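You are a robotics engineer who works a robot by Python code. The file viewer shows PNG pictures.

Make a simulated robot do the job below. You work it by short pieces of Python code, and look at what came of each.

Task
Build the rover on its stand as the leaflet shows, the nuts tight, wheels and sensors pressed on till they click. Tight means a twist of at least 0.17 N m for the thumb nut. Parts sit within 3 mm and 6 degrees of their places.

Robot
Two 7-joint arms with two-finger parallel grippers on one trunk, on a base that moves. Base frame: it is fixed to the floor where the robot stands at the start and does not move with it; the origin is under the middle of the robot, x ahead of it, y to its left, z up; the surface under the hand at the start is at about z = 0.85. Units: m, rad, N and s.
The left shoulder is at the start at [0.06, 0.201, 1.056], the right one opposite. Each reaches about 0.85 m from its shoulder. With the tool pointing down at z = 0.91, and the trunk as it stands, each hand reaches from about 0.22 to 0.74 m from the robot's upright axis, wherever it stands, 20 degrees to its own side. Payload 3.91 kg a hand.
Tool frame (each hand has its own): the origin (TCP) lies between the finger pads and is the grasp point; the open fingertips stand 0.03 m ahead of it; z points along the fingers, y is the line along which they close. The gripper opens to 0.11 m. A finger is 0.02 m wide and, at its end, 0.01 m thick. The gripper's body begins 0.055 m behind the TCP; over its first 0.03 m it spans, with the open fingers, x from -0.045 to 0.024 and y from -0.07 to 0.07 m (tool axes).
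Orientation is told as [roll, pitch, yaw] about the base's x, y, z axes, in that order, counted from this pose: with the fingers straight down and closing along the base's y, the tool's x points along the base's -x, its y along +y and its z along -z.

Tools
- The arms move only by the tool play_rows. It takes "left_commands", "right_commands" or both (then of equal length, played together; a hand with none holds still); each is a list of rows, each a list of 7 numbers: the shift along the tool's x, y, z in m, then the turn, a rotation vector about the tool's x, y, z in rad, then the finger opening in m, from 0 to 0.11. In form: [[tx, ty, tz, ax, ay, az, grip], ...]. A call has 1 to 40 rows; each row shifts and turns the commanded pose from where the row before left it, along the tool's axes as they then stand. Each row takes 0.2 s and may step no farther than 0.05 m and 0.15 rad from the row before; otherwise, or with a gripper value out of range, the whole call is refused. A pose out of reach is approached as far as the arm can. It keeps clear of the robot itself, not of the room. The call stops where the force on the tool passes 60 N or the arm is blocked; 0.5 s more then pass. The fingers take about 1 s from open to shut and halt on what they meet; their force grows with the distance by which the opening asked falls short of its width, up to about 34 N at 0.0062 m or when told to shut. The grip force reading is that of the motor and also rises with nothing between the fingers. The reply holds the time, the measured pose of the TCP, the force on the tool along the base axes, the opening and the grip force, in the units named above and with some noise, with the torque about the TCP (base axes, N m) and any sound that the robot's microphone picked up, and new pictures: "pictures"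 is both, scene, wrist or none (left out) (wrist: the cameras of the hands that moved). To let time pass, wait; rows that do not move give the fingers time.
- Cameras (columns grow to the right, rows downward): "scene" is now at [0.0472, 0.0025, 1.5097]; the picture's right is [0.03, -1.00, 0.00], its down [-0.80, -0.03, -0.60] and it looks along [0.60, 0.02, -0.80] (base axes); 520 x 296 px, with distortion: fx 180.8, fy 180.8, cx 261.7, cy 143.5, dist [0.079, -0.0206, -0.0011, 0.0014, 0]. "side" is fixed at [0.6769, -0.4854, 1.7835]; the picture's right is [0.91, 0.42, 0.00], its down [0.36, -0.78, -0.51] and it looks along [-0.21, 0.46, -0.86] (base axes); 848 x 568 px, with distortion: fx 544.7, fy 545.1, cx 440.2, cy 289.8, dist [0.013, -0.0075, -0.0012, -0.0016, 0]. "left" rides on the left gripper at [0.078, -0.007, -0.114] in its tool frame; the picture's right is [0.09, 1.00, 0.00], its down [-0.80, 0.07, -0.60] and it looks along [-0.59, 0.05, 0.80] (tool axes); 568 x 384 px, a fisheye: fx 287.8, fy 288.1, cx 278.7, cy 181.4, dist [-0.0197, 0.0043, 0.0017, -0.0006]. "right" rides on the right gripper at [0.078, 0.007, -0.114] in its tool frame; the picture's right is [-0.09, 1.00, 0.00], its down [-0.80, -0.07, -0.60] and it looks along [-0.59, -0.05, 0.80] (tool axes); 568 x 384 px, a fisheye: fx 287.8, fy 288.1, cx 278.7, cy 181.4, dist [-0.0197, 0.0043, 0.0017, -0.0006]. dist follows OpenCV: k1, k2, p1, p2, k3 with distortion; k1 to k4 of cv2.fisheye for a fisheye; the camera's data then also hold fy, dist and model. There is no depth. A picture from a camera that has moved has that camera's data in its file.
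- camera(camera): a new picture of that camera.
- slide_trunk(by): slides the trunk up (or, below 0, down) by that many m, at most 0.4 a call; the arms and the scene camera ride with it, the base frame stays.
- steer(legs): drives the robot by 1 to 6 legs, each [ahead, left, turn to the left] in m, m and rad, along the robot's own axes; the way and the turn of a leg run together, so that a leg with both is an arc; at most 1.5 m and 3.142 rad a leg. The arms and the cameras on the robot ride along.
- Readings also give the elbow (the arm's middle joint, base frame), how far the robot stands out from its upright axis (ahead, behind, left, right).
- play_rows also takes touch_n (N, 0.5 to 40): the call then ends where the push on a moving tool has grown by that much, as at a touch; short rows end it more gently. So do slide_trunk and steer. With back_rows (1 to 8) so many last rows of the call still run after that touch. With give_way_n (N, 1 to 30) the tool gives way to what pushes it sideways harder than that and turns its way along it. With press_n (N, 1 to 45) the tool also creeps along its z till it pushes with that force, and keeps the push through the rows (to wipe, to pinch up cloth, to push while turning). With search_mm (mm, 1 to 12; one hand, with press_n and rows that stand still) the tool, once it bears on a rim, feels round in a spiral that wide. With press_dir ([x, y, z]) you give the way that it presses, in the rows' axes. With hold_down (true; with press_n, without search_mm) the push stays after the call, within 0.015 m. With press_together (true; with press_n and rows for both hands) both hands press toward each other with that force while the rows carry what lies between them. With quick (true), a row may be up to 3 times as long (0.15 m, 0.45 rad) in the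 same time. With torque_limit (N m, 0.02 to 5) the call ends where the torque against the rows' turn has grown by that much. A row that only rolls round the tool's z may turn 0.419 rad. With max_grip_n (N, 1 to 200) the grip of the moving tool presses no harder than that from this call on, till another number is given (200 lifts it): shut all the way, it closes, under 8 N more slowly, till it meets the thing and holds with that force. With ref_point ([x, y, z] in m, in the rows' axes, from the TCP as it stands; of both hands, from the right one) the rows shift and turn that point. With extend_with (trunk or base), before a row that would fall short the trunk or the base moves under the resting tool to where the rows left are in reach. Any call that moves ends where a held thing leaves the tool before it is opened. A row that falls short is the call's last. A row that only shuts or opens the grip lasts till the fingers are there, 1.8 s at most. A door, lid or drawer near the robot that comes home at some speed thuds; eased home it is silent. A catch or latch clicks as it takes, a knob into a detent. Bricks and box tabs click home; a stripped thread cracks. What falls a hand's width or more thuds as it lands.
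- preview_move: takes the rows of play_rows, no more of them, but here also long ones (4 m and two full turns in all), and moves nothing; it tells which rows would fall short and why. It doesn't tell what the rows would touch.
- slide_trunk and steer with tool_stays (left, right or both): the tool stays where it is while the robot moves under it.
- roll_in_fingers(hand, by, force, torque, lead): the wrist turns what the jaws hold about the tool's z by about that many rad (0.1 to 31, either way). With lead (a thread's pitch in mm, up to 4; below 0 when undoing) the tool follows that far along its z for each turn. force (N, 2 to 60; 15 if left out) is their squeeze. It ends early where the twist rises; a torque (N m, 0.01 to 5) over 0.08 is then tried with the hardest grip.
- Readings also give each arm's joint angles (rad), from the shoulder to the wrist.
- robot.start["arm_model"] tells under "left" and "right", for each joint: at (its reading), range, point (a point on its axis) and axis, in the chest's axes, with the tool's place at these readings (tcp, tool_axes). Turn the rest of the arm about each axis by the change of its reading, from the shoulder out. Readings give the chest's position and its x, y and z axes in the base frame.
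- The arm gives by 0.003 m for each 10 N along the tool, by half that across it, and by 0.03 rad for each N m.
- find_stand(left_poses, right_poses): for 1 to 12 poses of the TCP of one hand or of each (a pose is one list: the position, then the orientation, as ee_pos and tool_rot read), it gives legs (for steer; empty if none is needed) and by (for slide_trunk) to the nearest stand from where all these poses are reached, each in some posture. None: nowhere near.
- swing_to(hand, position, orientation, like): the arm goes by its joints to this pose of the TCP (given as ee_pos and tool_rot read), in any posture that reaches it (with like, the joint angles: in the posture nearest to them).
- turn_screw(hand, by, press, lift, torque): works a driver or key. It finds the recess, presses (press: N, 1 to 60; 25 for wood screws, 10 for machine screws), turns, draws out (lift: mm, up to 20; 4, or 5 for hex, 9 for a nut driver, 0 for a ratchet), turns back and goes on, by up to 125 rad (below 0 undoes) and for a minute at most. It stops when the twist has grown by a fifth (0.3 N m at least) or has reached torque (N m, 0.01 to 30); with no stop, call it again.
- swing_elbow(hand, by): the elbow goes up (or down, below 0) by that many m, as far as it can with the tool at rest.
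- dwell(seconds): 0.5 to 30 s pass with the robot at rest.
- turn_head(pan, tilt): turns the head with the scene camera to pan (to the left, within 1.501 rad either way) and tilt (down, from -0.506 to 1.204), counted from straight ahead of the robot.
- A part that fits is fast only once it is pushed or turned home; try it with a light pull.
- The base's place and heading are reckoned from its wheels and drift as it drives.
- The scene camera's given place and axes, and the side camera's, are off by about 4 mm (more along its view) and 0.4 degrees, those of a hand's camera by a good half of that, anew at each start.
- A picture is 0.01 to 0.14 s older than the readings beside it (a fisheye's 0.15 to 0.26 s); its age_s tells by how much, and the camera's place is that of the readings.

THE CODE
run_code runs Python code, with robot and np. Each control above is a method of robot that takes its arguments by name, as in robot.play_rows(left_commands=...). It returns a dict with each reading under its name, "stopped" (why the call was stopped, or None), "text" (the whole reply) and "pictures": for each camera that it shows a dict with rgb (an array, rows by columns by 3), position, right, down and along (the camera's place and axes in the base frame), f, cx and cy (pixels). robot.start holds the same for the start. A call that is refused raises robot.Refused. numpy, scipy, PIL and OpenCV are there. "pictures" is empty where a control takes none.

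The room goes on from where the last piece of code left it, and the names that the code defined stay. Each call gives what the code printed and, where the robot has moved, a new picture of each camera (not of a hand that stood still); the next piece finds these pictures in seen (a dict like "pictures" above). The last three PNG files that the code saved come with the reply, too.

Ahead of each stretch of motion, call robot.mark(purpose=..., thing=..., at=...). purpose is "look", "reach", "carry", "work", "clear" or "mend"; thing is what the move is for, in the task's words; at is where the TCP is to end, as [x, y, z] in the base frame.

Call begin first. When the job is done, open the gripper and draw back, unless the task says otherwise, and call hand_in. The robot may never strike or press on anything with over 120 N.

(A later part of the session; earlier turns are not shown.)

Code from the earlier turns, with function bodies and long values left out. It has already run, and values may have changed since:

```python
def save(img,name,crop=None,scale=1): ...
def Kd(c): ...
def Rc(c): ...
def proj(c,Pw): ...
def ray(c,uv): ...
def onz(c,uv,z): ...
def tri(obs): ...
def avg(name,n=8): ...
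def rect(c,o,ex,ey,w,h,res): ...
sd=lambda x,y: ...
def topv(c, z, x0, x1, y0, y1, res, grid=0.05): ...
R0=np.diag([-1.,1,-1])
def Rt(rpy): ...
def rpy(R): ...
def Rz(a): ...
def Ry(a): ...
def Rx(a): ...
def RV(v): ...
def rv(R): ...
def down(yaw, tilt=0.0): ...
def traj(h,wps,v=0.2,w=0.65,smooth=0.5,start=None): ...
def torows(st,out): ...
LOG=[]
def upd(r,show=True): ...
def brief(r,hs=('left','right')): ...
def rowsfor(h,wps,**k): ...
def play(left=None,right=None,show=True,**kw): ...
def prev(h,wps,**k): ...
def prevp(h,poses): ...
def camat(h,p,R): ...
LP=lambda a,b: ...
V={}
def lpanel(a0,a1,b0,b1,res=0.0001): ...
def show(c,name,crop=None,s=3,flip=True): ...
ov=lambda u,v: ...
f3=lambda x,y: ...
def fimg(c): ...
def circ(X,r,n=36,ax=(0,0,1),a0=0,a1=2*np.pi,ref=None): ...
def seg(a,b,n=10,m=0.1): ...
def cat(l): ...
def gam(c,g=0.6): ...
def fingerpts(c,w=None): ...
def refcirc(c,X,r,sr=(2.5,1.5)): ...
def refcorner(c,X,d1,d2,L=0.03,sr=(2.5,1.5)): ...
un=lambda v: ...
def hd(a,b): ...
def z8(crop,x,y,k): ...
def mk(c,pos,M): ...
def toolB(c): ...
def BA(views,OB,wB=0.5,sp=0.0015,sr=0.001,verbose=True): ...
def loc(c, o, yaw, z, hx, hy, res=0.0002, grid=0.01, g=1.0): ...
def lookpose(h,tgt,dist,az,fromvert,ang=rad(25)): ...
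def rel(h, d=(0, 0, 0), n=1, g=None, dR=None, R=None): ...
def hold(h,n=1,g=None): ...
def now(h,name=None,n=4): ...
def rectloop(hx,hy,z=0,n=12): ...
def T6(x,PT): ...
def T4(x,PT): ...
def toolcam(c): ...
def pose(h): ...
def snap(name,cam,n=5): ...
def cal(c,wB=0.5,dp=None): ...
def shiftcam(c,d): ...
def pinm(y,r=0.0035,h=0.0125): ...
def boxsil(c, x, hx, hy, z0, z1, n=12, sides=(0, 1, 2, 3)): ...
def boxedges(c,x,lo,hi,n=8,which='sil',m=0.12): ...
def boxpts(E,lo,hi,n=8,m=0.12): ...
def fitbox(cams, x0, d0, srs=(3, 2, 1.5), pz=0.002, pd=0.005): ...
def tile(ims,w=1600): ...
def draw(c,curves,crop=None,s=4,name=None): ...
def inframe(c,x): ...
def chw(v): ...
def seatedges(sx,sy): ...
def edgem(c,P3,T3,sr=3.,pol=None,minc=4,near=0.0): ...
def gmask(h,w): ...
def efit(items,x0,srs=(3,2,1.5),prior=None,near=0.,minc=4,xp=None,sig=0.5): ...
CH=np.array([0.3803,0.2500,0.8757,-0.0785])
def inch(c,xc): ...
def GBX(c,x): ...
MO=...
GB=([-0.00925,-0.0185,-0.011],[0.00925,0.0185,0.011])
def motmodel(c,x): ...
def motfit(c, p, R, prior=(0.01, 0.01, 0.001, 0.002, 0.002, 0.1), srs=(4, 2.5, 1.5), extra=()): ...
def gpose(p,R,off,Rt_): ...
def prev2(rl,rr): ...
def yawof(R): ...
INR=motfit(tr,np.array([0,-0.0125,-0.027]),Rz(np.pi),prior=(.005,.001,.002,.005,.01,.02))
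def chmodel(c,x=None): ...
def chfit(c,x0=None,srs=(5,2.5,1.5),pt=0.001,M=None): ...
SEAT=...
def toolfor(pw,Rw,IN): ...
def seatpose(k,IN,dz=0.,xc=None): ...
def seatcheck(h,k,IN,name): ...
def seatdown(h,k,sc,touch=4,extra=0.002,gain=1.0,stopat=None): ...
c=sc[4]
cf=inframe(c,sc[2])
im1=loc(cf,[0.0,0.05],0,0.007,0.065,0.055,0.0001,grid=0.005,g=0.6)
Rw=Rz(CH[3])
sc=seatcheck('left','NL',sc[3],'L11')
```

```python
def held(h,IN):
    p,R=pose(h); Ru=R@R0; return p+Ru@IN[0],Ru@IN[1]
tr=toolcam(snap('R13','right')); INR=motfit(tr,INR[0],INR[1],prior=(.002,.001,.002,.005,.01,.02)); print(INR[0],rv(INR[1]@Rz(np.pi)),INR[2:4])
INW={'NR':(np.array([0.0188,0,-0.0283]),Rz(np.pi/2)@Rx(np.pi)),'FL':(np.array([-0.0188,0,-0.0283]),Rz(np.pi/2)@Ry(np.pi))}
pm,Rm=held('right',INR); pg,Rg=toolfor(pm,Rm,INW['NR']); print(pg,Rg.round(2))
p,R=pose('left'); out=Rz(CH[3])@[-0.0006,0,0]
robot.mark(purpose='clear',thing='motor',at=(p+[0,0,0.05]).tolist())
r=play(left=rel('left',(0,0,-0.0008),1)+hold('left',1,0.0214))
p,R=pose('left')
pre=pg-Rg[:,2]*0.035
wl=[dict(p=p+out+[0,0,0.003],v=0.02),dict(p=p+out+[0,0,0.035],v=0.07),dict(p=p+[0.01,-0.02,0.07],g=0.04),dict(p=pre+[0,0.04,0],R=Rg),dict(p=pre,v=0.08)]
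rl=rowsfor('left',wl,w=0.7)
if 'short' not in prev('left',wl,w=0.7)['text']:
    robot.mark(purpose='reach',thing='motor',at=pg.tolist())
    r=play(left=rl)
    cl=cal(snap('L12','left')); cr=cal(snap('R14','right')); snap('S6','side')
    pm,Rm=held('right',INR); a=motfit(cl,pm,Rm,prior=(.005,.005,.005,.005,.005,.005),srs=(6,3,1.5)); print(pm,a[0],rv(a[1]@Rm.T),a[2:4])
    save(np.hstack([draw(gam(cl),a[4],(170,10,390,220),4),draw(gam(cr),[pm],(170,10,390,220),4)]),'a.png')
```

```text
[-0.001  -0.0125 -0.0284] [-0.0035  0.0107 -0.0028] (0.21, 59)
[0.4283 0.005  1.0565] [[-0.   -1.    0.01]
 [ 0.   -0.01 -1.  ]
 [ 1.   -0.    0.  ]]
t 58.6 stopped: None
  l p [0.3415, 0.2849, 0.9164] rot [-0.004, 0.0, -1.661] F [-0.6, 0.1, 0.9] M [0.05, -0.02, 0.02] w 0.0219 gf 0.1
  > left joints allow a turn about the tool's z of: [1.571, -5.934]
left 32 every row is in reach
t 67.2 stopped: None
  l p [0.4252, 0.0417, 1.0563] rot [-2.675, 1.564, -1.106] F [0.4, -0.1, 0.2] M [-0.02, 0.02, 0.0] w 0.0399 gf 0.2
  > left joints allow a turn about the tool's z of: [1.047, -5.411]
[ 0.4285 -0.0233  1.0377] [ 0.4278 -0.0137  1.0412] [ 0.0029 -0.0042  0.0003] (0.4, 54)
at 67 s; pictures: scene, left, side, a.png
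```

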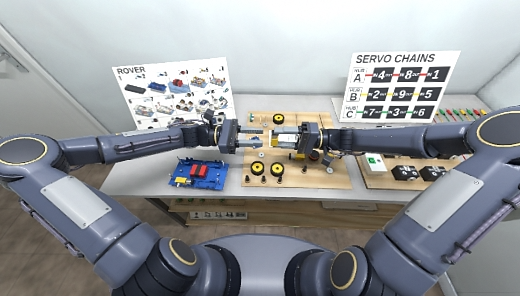

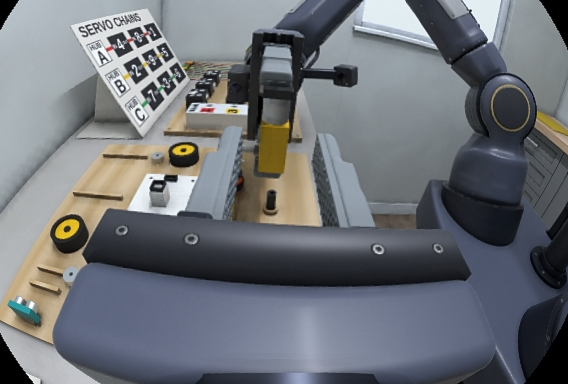

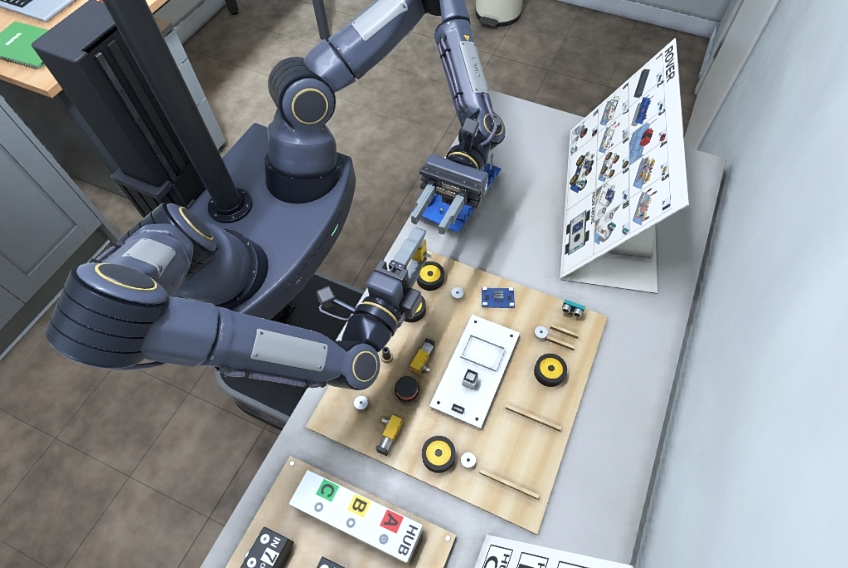

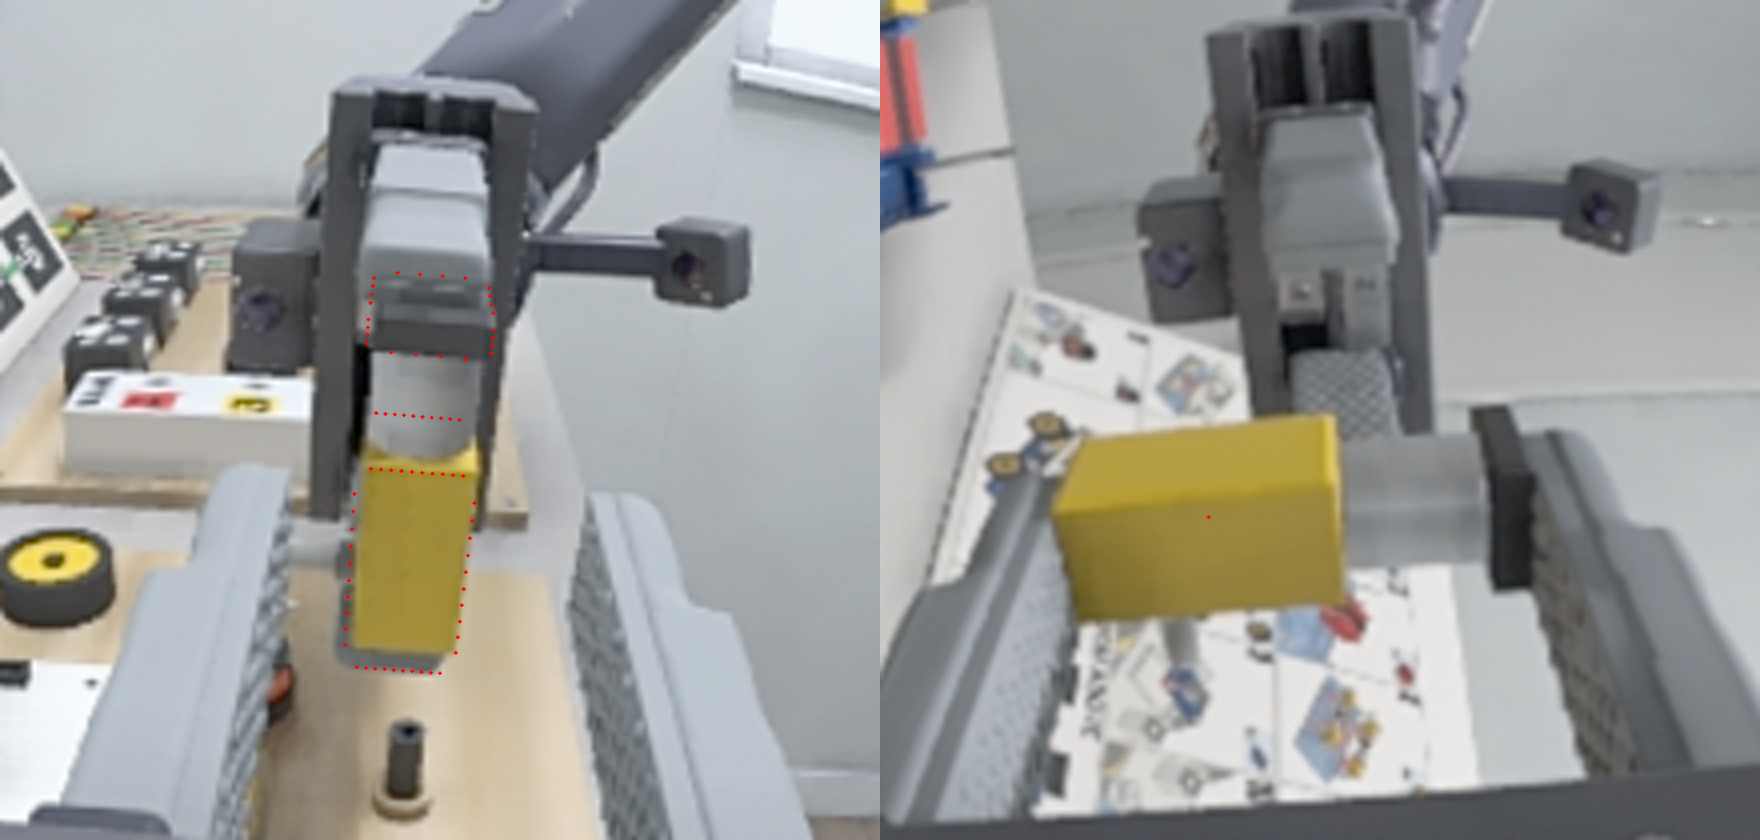

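```python
def motmodel2(c,x,lowedge=False):
    E=boxedges(c,x,*GB,which='sil'); R=RV(x[3:6]); cl=R.T@(c['position']-x[:3]); s=1 if cl[2]>0 else 0; zt=0.011*(2*s-1)
    keep=[]
    for e in E:
        ax,a1,a2,s1,s2=e; d={a1:s1,a2:s2}
        if d.get(1)==0 and d.get(2)!=s: continue      # hidden by the can
        if d.get(1)==0 and cl[1]<-0.0185: continue
        if d.get(1)==1 and d.get(2)==1-s and not lowedge: continue
        keep.append(e)
    Y=boxpts(keep,*GB,n=12)
    l=[seg([-0.009,-0.0435,zt],[0.009,-0.0435,zt],8,.15)]
    if cl[1]<-0.0375: l.append(seg([-0.009,-0.0375,zt],[0.009,-0.0375,zt],8,.15))
    if cl[1]>0.0185: l.append(seg([-0.009,0.0185,zt],[0.009,0.0185,zt],8,.15))
    return Y,cat(l)
def motfit(c,p,R,prior=(.01,.01,.001,.002,.002,.1),srs=(4,2.5,1.5),low=False):
    Y,O=motmodel2(c,np.r_[p,rv(R)],low); Y=(Y[0]@R.T,Y[1]@R.T); O=(O[0]@R.T,O[1]@R.T); x0=np.r_[p,0,0,0]
    x,e,n=efit([(c,lambda x:T6(x,Y),'yellow')],x0,srs=srs[:2],prior=prior)
    x,e,n=efit([(c,lambda x:T6(x,Y),'yellow'),(c,lambda x:T6(x,O))],x,srs=(1.5,1.2),prior=prior,xp=x0)
    return x[:3],RV(x[3:])@R,e,n,[cat([T6(x,Y),T6(x,O)])]
a=motfit(cl,pm,Rm,prior=(.003,.0015,.003,.005,.005,.005),srs=(6,3)); print(pm,a[0],rv(a[1]@Rm.T),a[2:4])
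save(draw(gam(cl),a[4],(210,50,350,200),7),'a.png')
pg,Rg=toolfor(a[0],a[1],INW['NR']); print(pg,cl['P'],rv(Rg@cl['R'].T))
```

```text
[ 0.4285 -0.0233  1.0377] [ 0.427  -0.0254  1.0369] [-0.0033 -0.0011  0.    ] (0.2, 52)
[0.4267 0.003  1.0556] [0.4248 0.0421 1.0563] [0.0001 0.0003 0.0077]
at 67 s; pictures: a.png
```

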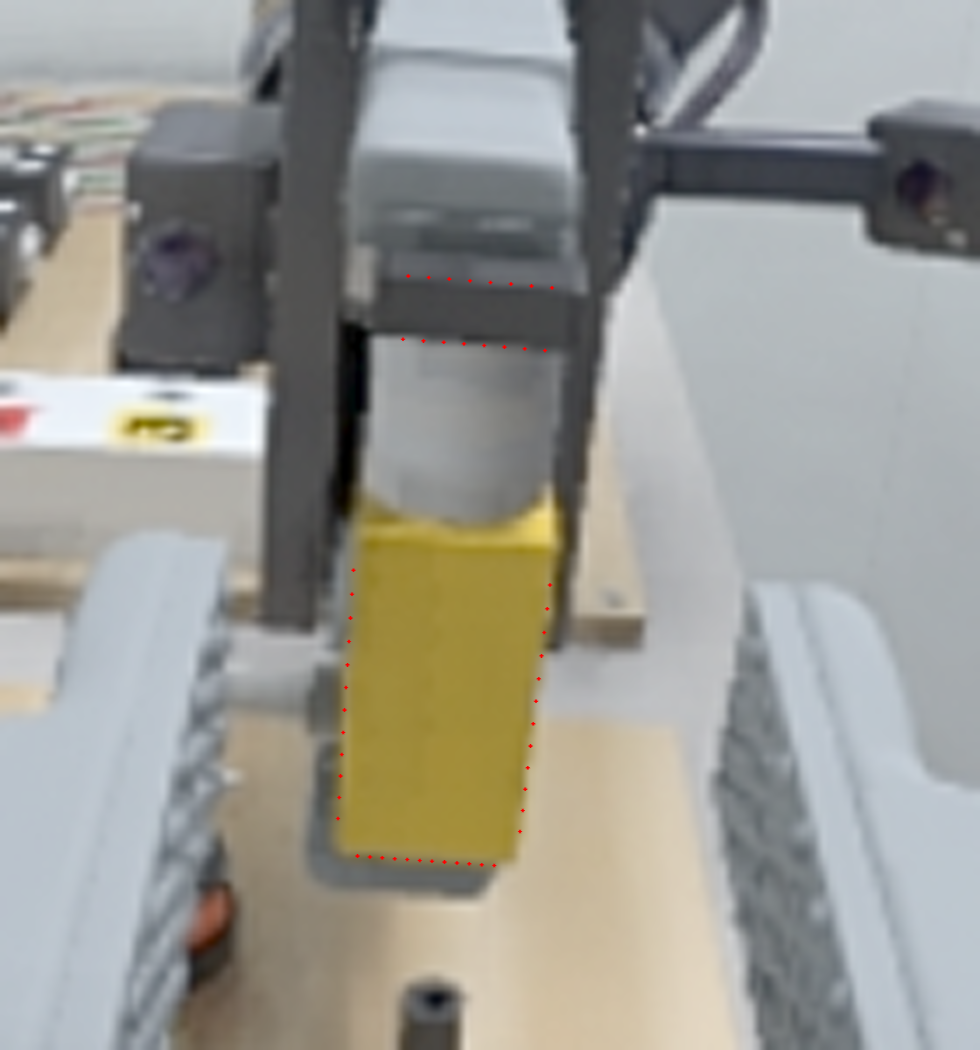

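```python
wl=[dict(p=pg-Rg[:,2]*0.02,R=Rg,v=0.06),dict(p=pg-Rg[:,2]*0.0005,v=0.05)]
if 'short' not in prev('left',wl,smooth=0.3)['text']:
    r=play(left=rowsfor('left',wl,smooth=0.3)+hold('left',1,0.))
    brief(r,['right'])
    tl=toolcam(snap('L13','left')); INL=motfit(tl,*INW['NR'],prior=(.003,.001,.002,.005,.01,.02),srs=(5,2.5)); print(INL[0],rv(INL[1]@INW['NR'][1].T),INL[2:4])
    save(draw(gam(tl),INL[4],(210,50,350,210),6),'a.png')
```

```text
left 6 every row is in reach
t 69.5 stopped: None
  l p [0.4256, 0.0029, 1.0576] rot [-2.815, 1.564, -1.232] F [-0.3, -0.1, 0.2] M [-0.05, -0.07, 0.01] w 0.0179 gf 33.9
  > left joints allow a turn about the tool's z of: [1.047, -5.585]
t 69.5 stopped: None
  r p [0.4294, -0.0507, 1.0503] rot [1.572, -0.004, -0.006] F [0.5, 0.0, -0.7] M [0.0, 0.02, 0.03] w 0.0607 gf 34.0
  > left joints allow a turn about the tool's z of: [1.047, -5.585]
[ 0.0193 -0.0002 -0.0288] [-0.      0.0003  0.0029] (0.13, 32)
at 70 s; pictures: scene, left, side, a.png
```

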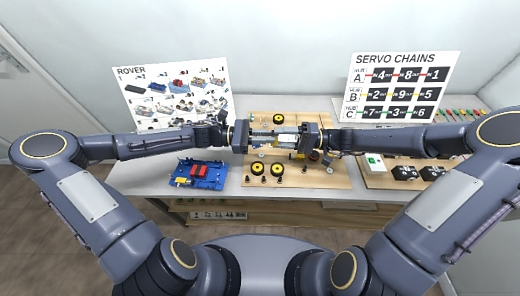

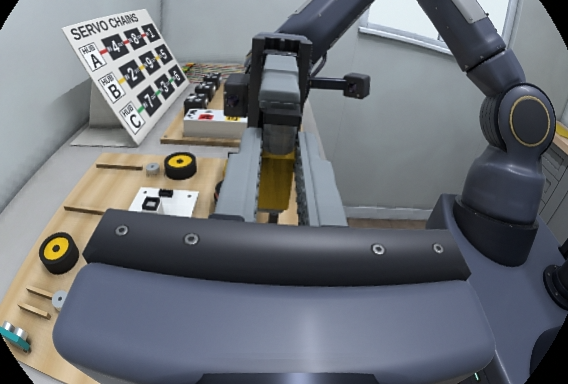

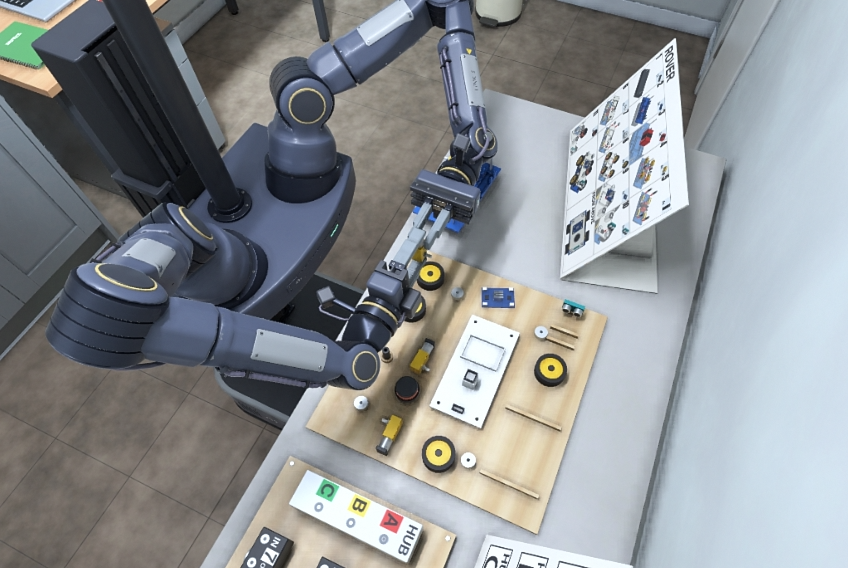

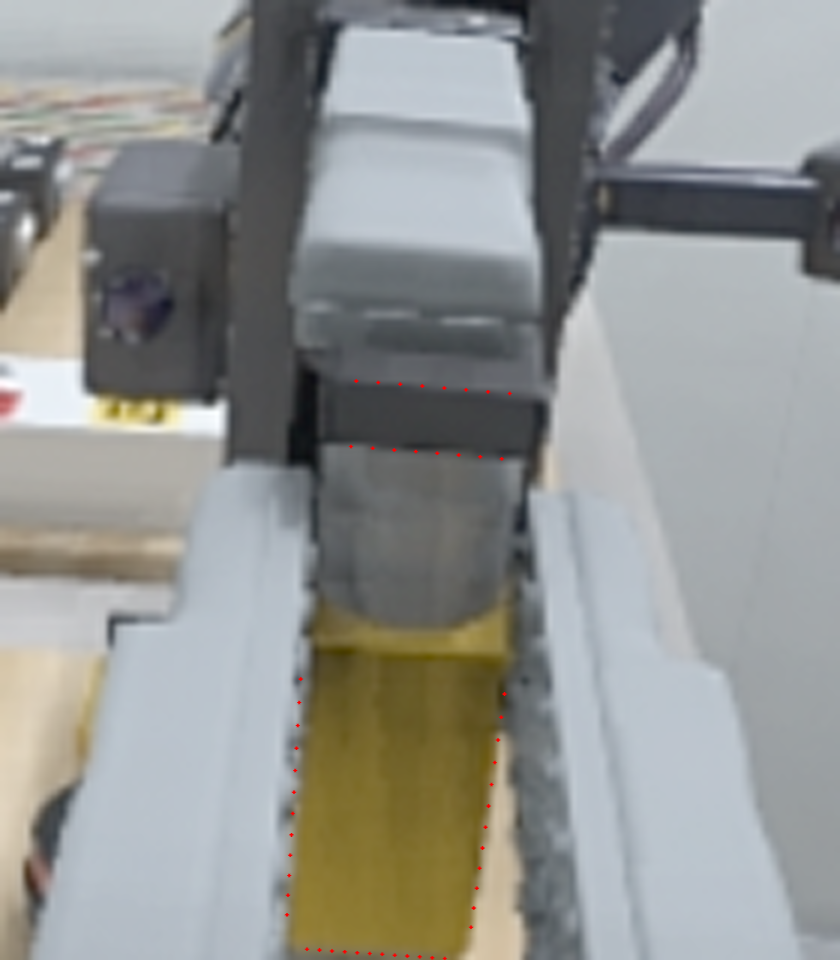

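```python
r=play(right=hold('right',1,0.08),show=False)
INL=(INL[0],Rz(0.008)@INW['NR'][1])
p,R=pose('left'); q,Q=pose('right'); pg,Rg=seatpose('NR',INL,0.028)
pC=MO['C'][0]+MO['C'][1]@[0,-0.0125,0]+[0,0.0015,0]
wl=[dict(p=p-R[:,2]*0.04,v=0.1),dict(p=pg+[0,-0.005,0.06],R=Rg),dict(p=pg+[0,0,0.02],v=0.1),dict(p=pg,v=0.06)]
wr=[dict(p=q-Q[:,2]*0.03,v=0.1),dict(p=[pC[0],pC[1]+0.01,0.98],R=down(0.0097)),dict(p=[pC[0],pC[1],0.922],v=0.09)]
rl,rr=rowsfor('left',wl,w=0.7),rowsfor('right',wr,w=0.7)
if prev2(rl,rr):
    robot.mark(purpose='carry',thing='motor',at=(pg-[0,0,0.028]).tolist())
    r=play(left=rl,right=rr)
    cr=cal(snap('R15','right')); d=motfit(cr,MO['C'][0]+[0,0.0015,0],MO['C'][1],low=True); print('C',d[0],rv(d[1]),d[2:4],cr['P'])
    save(draw(gam(cr),d[4],(170,10,390,220),4),'c.png')
    sc=seatcheck('left','NR',INL,'L14')
    cf=inframe(sc[4],sc[2]); save(np.rot90(loc(cf,[0.0,-0.03],0,0.007,0.065,0.065,0.0001,grid=0.005,g=0.6),-1).copy(),'b.png')
```

```text
31 every row is in reach
t 76.9 stopped: None
  l p [0.3377, 0.2201, 0.9432] rot [0.002, 0.0, -1.657] F [1.1, -0.2, 0.8] M [-0.01, -0.02, -0.01] w 0.0179 gf 33.2
  r p [0.4891, -0.2843, 0.922] rot [-0.002, 0.001, 0.011] F [-0.1, 0.0, 0.4] M [-0.03, -0.03, 0.03] w 0.0798 gf 0.1
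  > left joints allow a turn about the tool's z of: [2.443, -4.014]
  > right joints allow a turn about the tool's z of: [4.014, -3.491]
C [ 0.4907 -0.2726  0.866 ] [-0.0006 -0.0004  0.0355] (0.38, 64) [ 0.4899 -0.2848  0.9213]
chassis [ 0.3807  0.2501  0.8766  0.      0.     -0.0816] 0.07 43 in hand [ 0.0188 -0.0001 -0.028 ] (0.12, 35)
motor - seat [ 0.0017 -0.0002  0.0274] rot [-0.0016 -0.0024  0.0006]  cap end [ 0.0017 -0.0002  0.0273]
at 77 s; pictures: scene, right, left, side, c.png, a.png, b.png
```

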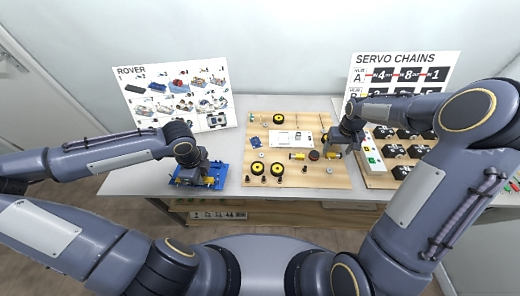

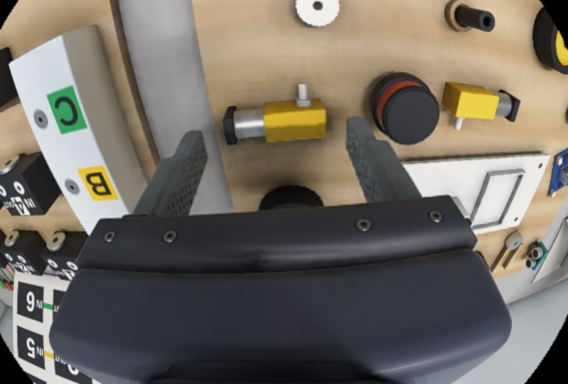

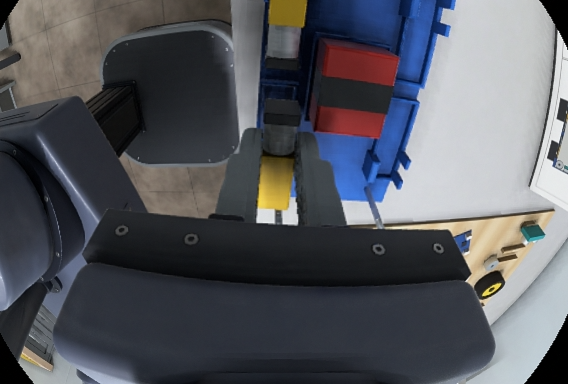

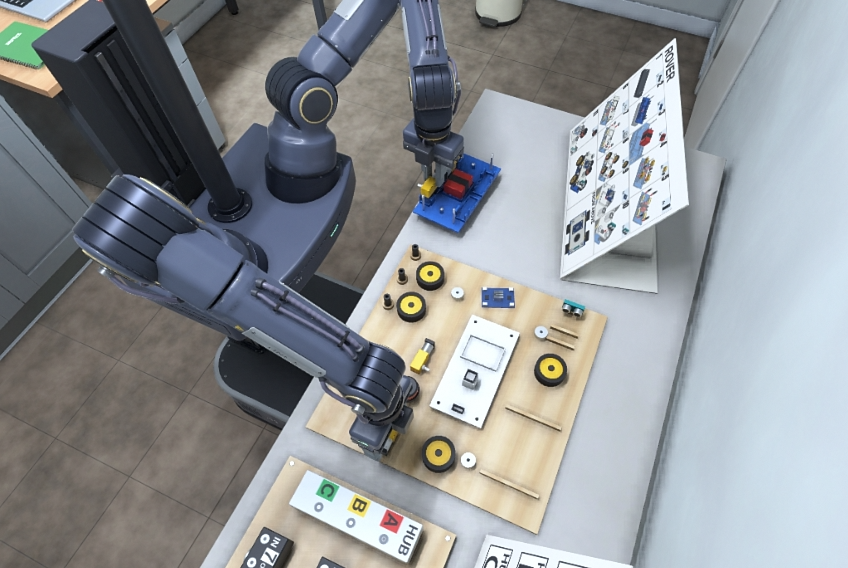

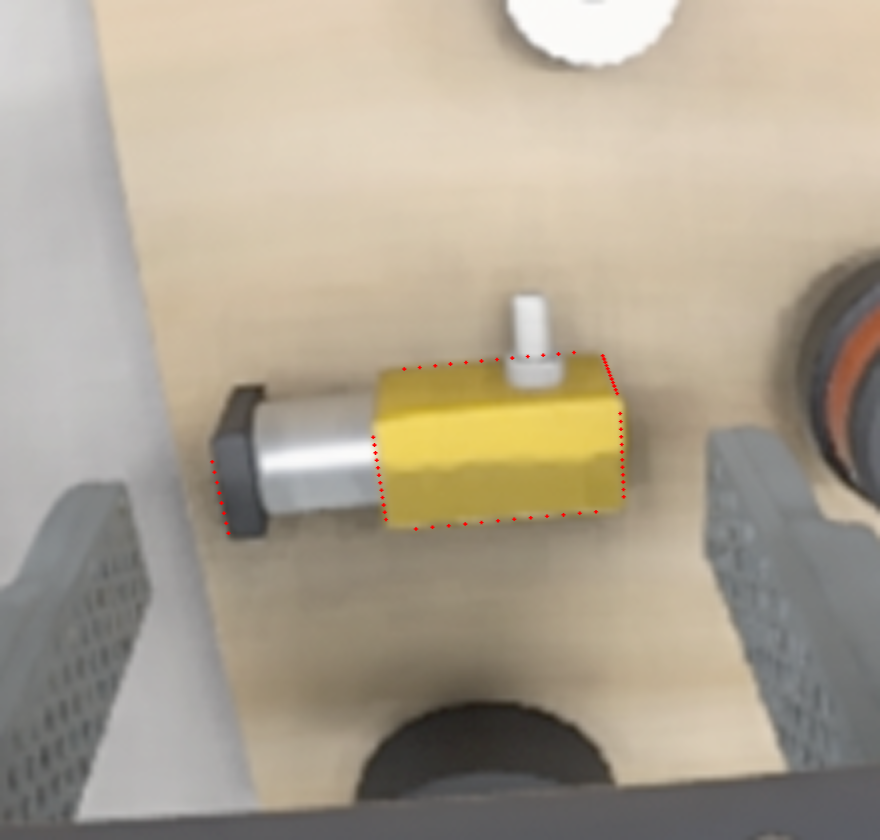

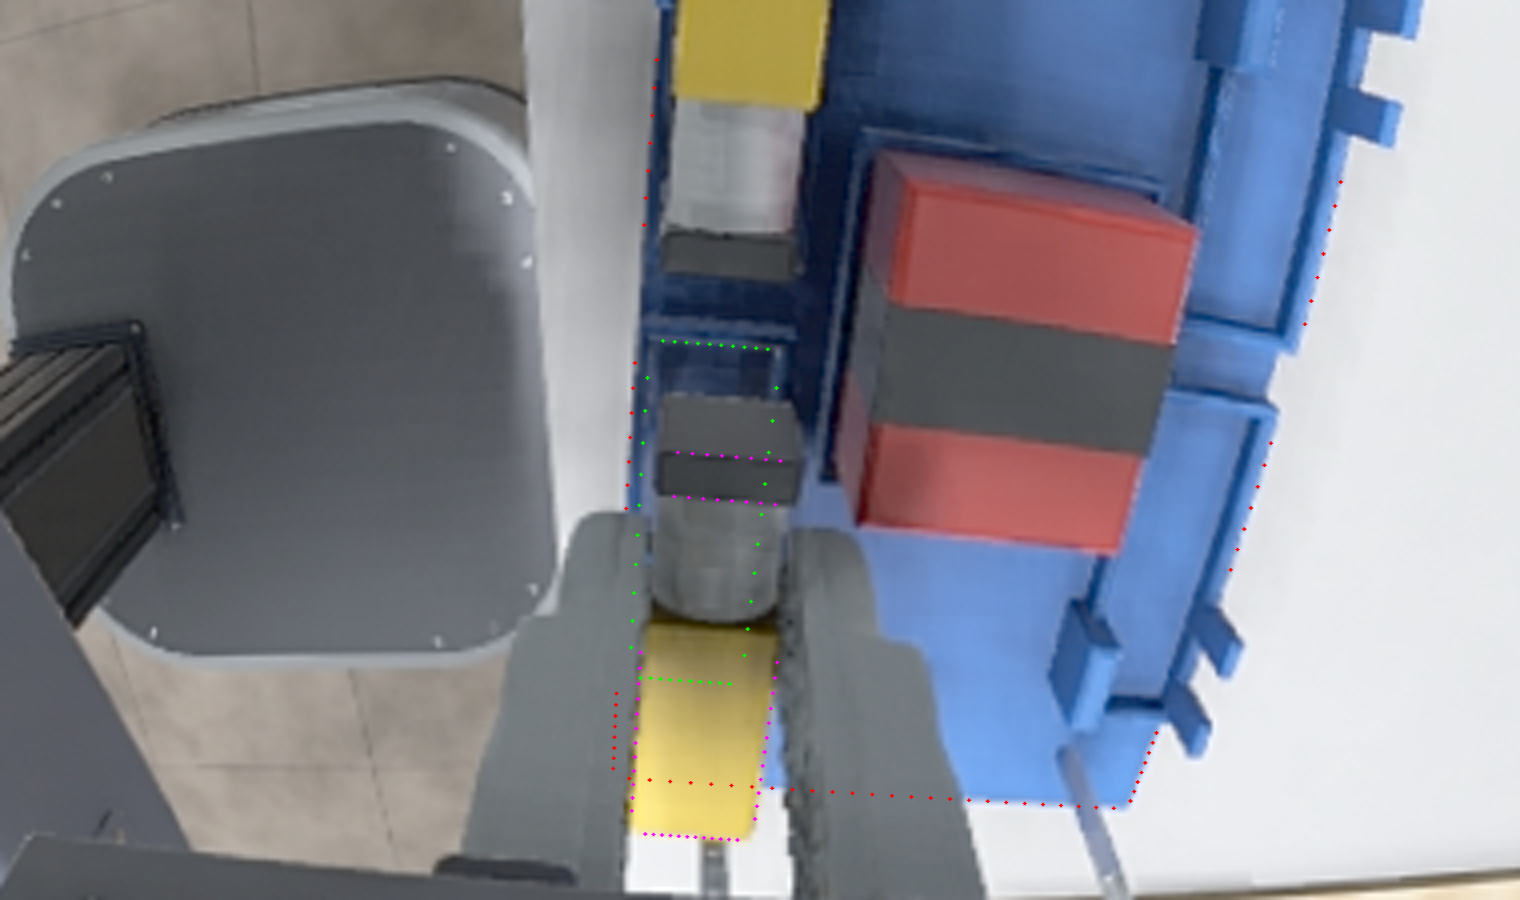

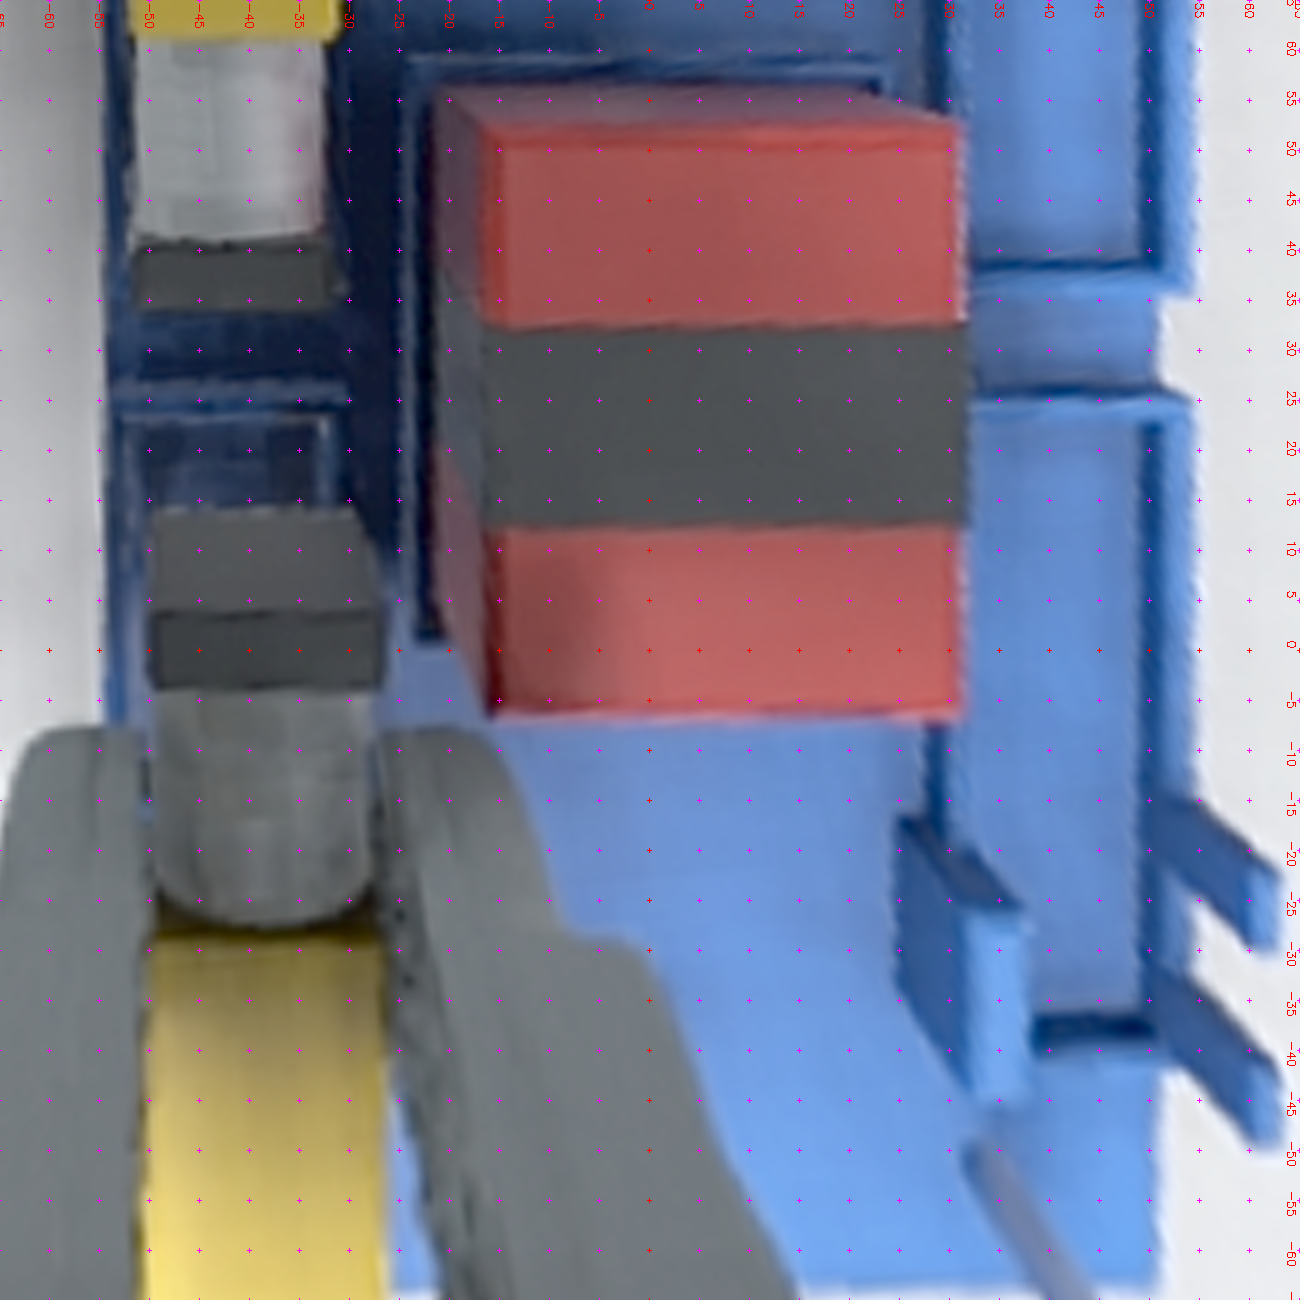

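```python
for k in SEAT: SEAT[k][0][1]=np.sign(SEAT[k][0][1])*0.0517
sc=(sc[0]+np.array([0,0.00035,0]),)+sc[1:]
r=seatdown('left','NR',sc,touch=5)
sc=seatcheck('left','NR',sc[3],'L15')
```

```text
t 78.8 stopped: stopped in row 7 (left hand): the force on the tool changed by as much as was asked; the commanded pose now lies on the row's line, as far along as the tool got
  l p [0.3345, 0.2211, 0.9287] rot [0.004, 0.0, -1.657] F [0.4, 0.4, 0.2] M [0.02, 0.01, 0.01] w 0.0179 gf 33.9
  > left joints allow a turn about the tool's z of: [2.443, -4.014]
  > stopped in row 7 (left hand): the force on the tool changed by as much as was asked; the commanded pose now lies on the row's line, as far along as the tool got
chassis [ 0.3807  0.2492  0.8772  0.0001  0.0002 -0.0816] 0.1 40 in hand [ 0.0187 -0.0001 -0.0279] (0.15, 36)
motor - seat [-0.0007  0.0008  0.0124] rot [-0.0008 -0.0045 -0.004 ]  cap end [-0.0005  0.0008  0.0123]
at 79 s; pictures: scene, left, side, a.png
```

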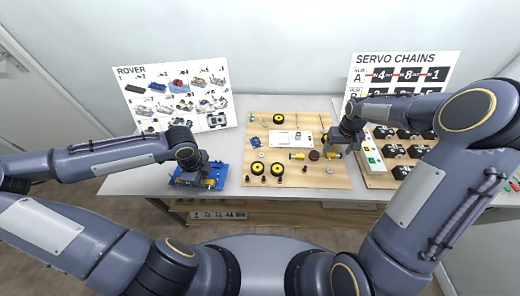

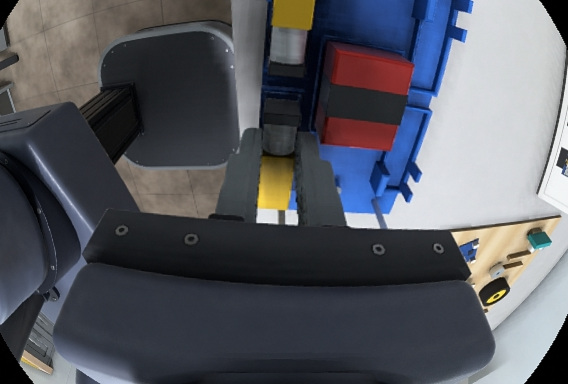

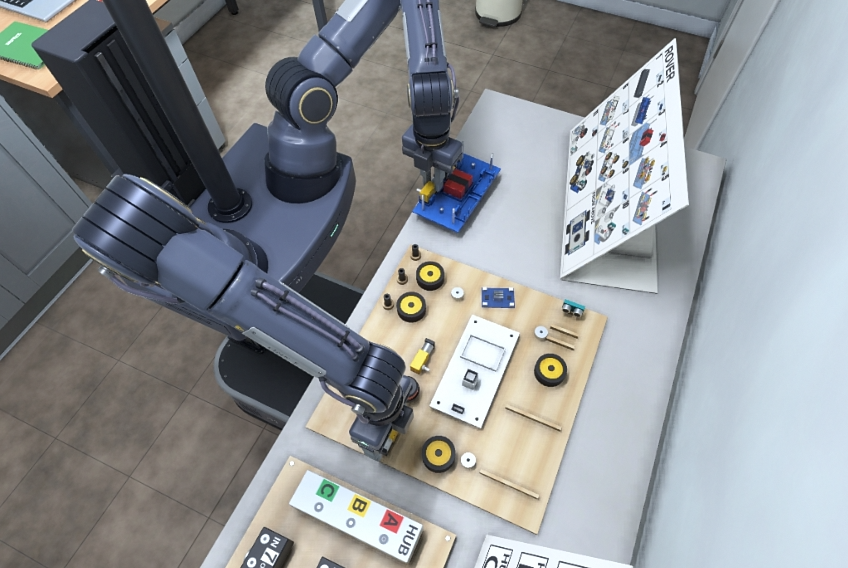

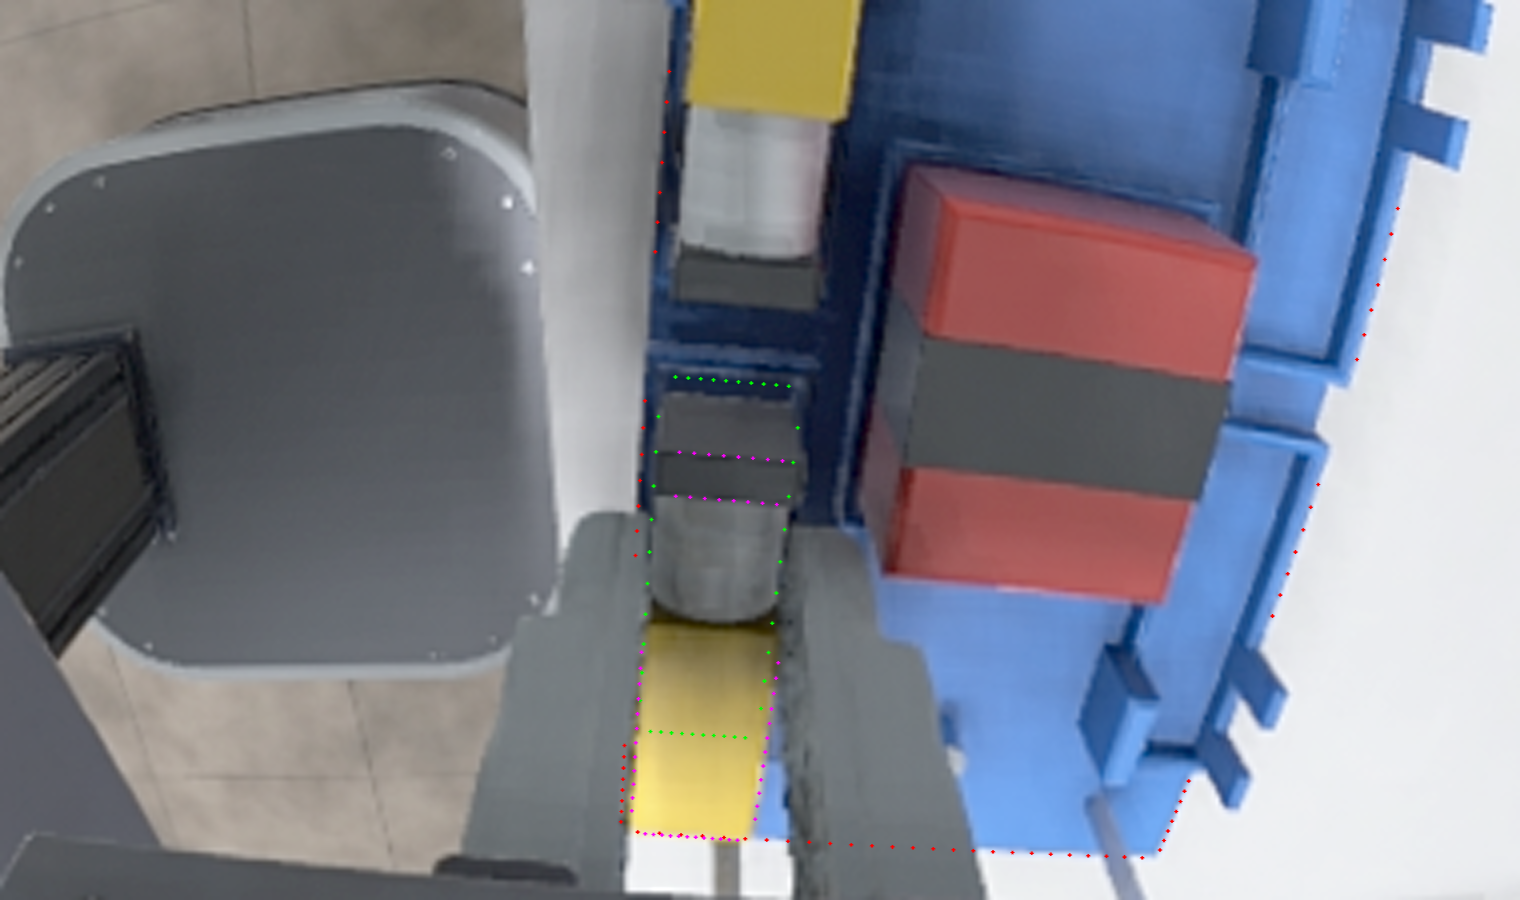

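```python
def chmodel(c,x=None):
    x=[*CH[:3],0,0,CH[3]] if x is None else x; cl=RV(x[3:6]).T@(c['position']-np.array(x[:3])); l=[]; th=-0.003
    for sy in(-1,1):
        z=th if cl[1]*sy>0.1 else 0; l.append(seg([-0.055,sy*0.1,z],[0.055,sy*0.1,z],26,0.03))
    for sx in(-1,1):
        out=cl[0]*sx>0.055
        for sy in(-1,1):
            l.append(seg([sx*0.055,sy*0.077,th*out],[sx*0.055,sy*0.1,th*out],8))
            if out: l.append(seg([sx*0.055,sy*0.005,th],[sx*0.055,sy*0.072,th],12))
            elif abs(cl[0]-sx*0.055)<0.025: l.append(seg([sx*0.055,sy*0.008,0],[sx*0.055,sy*0.04,0],7))
            else: l.append(seg([sx*0.0547,sy*0.008,0.005],[sx*0.0547,sy*0.04,0.005],7))
    return cat(l)
for n,k in(('L10','NL'),('L11','NL'),('L14','NR'),('L15','NR')):
    c=cal(V[n]); xc,e,nn,M=chfit(c); Pu,Ru=inch(c,xc); I=np.array([-0.0186,0,-0.0267]) if k=='NL' else sc[3][0]
    print(n,xc,e,Pu+Ru@I-SEAT[k][0])
cf=inframe(c,xc); save(np.rot90(loc(cf,[0.0,-0.03],0,0.005,0.065,0.065,0.0001,grid=0.005,g=0.6),-1).copy(),'b.png')
```

```text
L10 [ 0.3814  0.2495  0.8777 -0.0001 -0.     -0.0787] 0.1 [ 0.     -0.0006  0.0077]
L11 [ 0.3809  0.2496  0.8781 -0.0002 -0.     -0.0792] 0.1 [-0.0003 -0.      0.0004]
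L14 [ 0.3809  0.2513  0.8781  0.0002  0.     -0.0859] 0.24 [ 0.0019 -0.0012  0.0261]
L15 [ 0.3809  0.2503  0.8787  0.0002  0.0002 -0.0885] 0.38 [-0.0005 -0.0006  0.0109]
at 79 s; pictures: b.png
```

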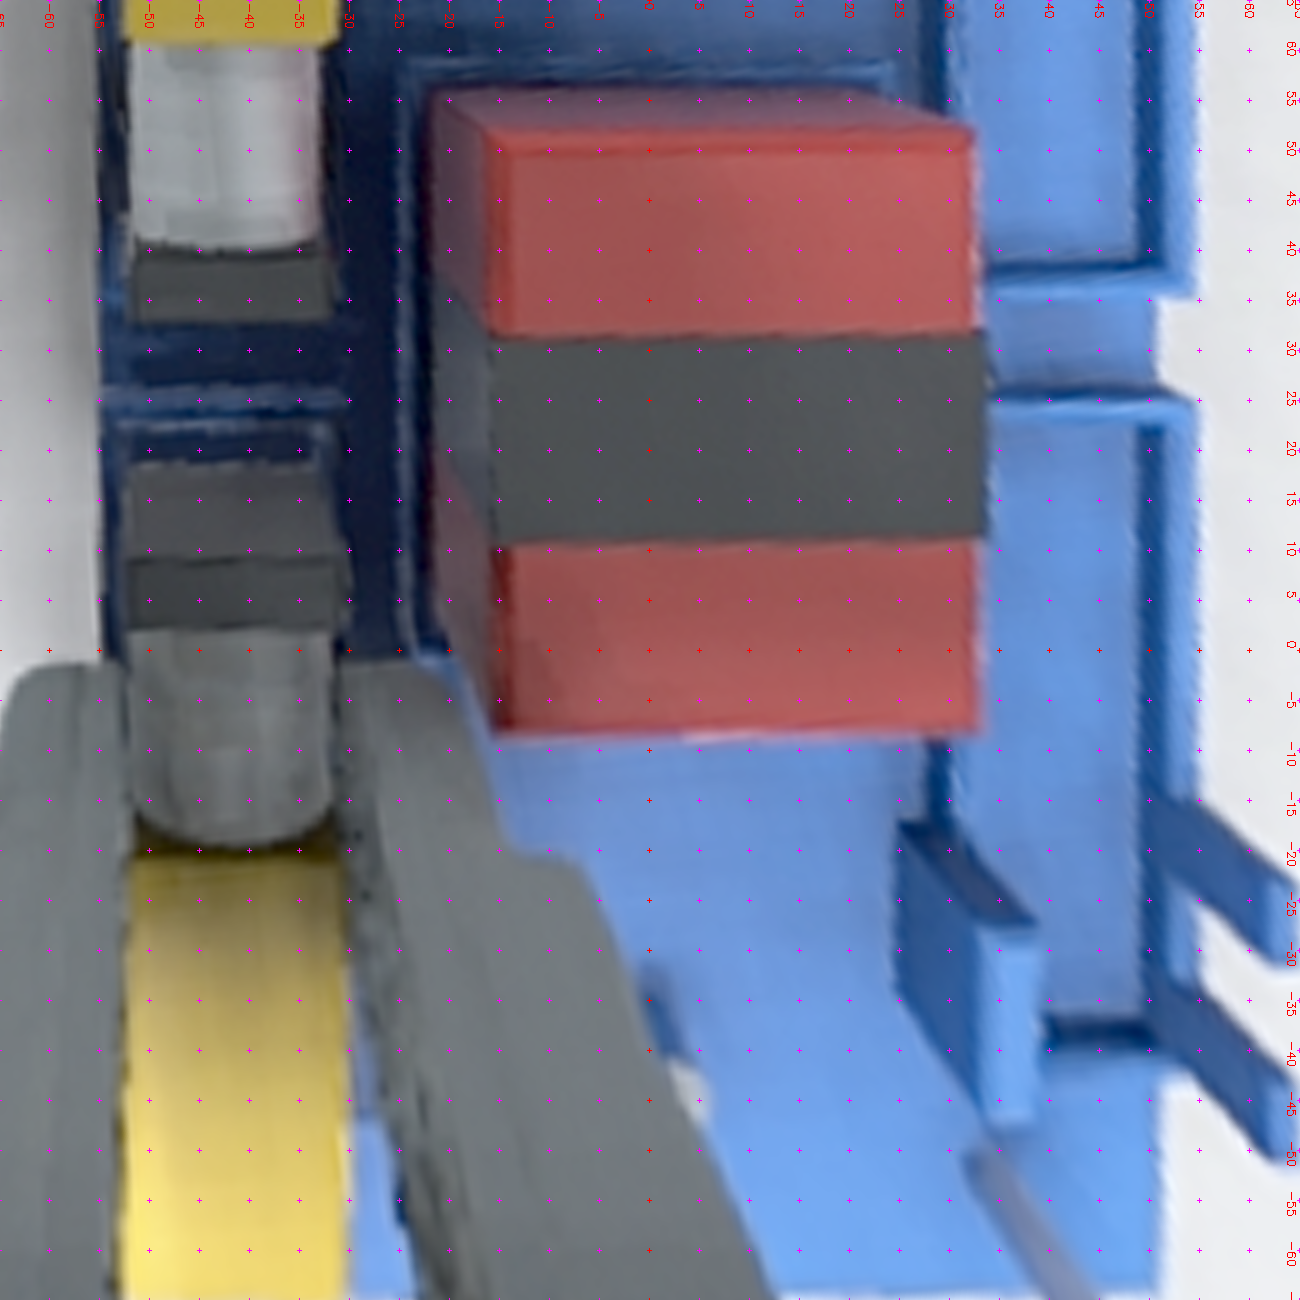

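```python
CH[2]=0.8775
Rw=Rz(CH[3])
r=play(left=rel('left',Rw@[0.0004,0.0009,0.0003],1)+rel('left',(0,0,-0.014),5),touch_n=5)
sc=seatcheck('left','NR',sc[3],'L16')
```

```text
t 80.3 stopped: stopped in row 5 (left hand): the force on the tool changed by as much as was asked; the commanded pose now lies on the row's line, as far along as the tool got
  l p [0.3351, 0.2223, 0.9222] rot [0.004, 0.002, -1.657] F [0.9, 1.8, 0.7] M [0.09, -0.05, 0.02] w 0.0179 gf 34.2
  > left joints allow a turn about the tool's z of: [2.443, -4.014]
  > stopped in row 5 (left hand): the force on the tool changed by as much as was asked; the commanded pose now lies on the row's line, as far along as the tool got
chassis [ 0.381   0.2506  0.8779  0.0002  0.0002 -0.0875] 0.22 42 in hand [ 0.0187 -0.     -0.0278] (0.15, 35)
motor - seat [-0.0006 -0.0001  0.0055] rot [ 0.0011 -0.0038  0.0014]  cap end [-0.0006 -0.0001  0.0055]
at 80 s; pictures: scene, left, side, a.png
```

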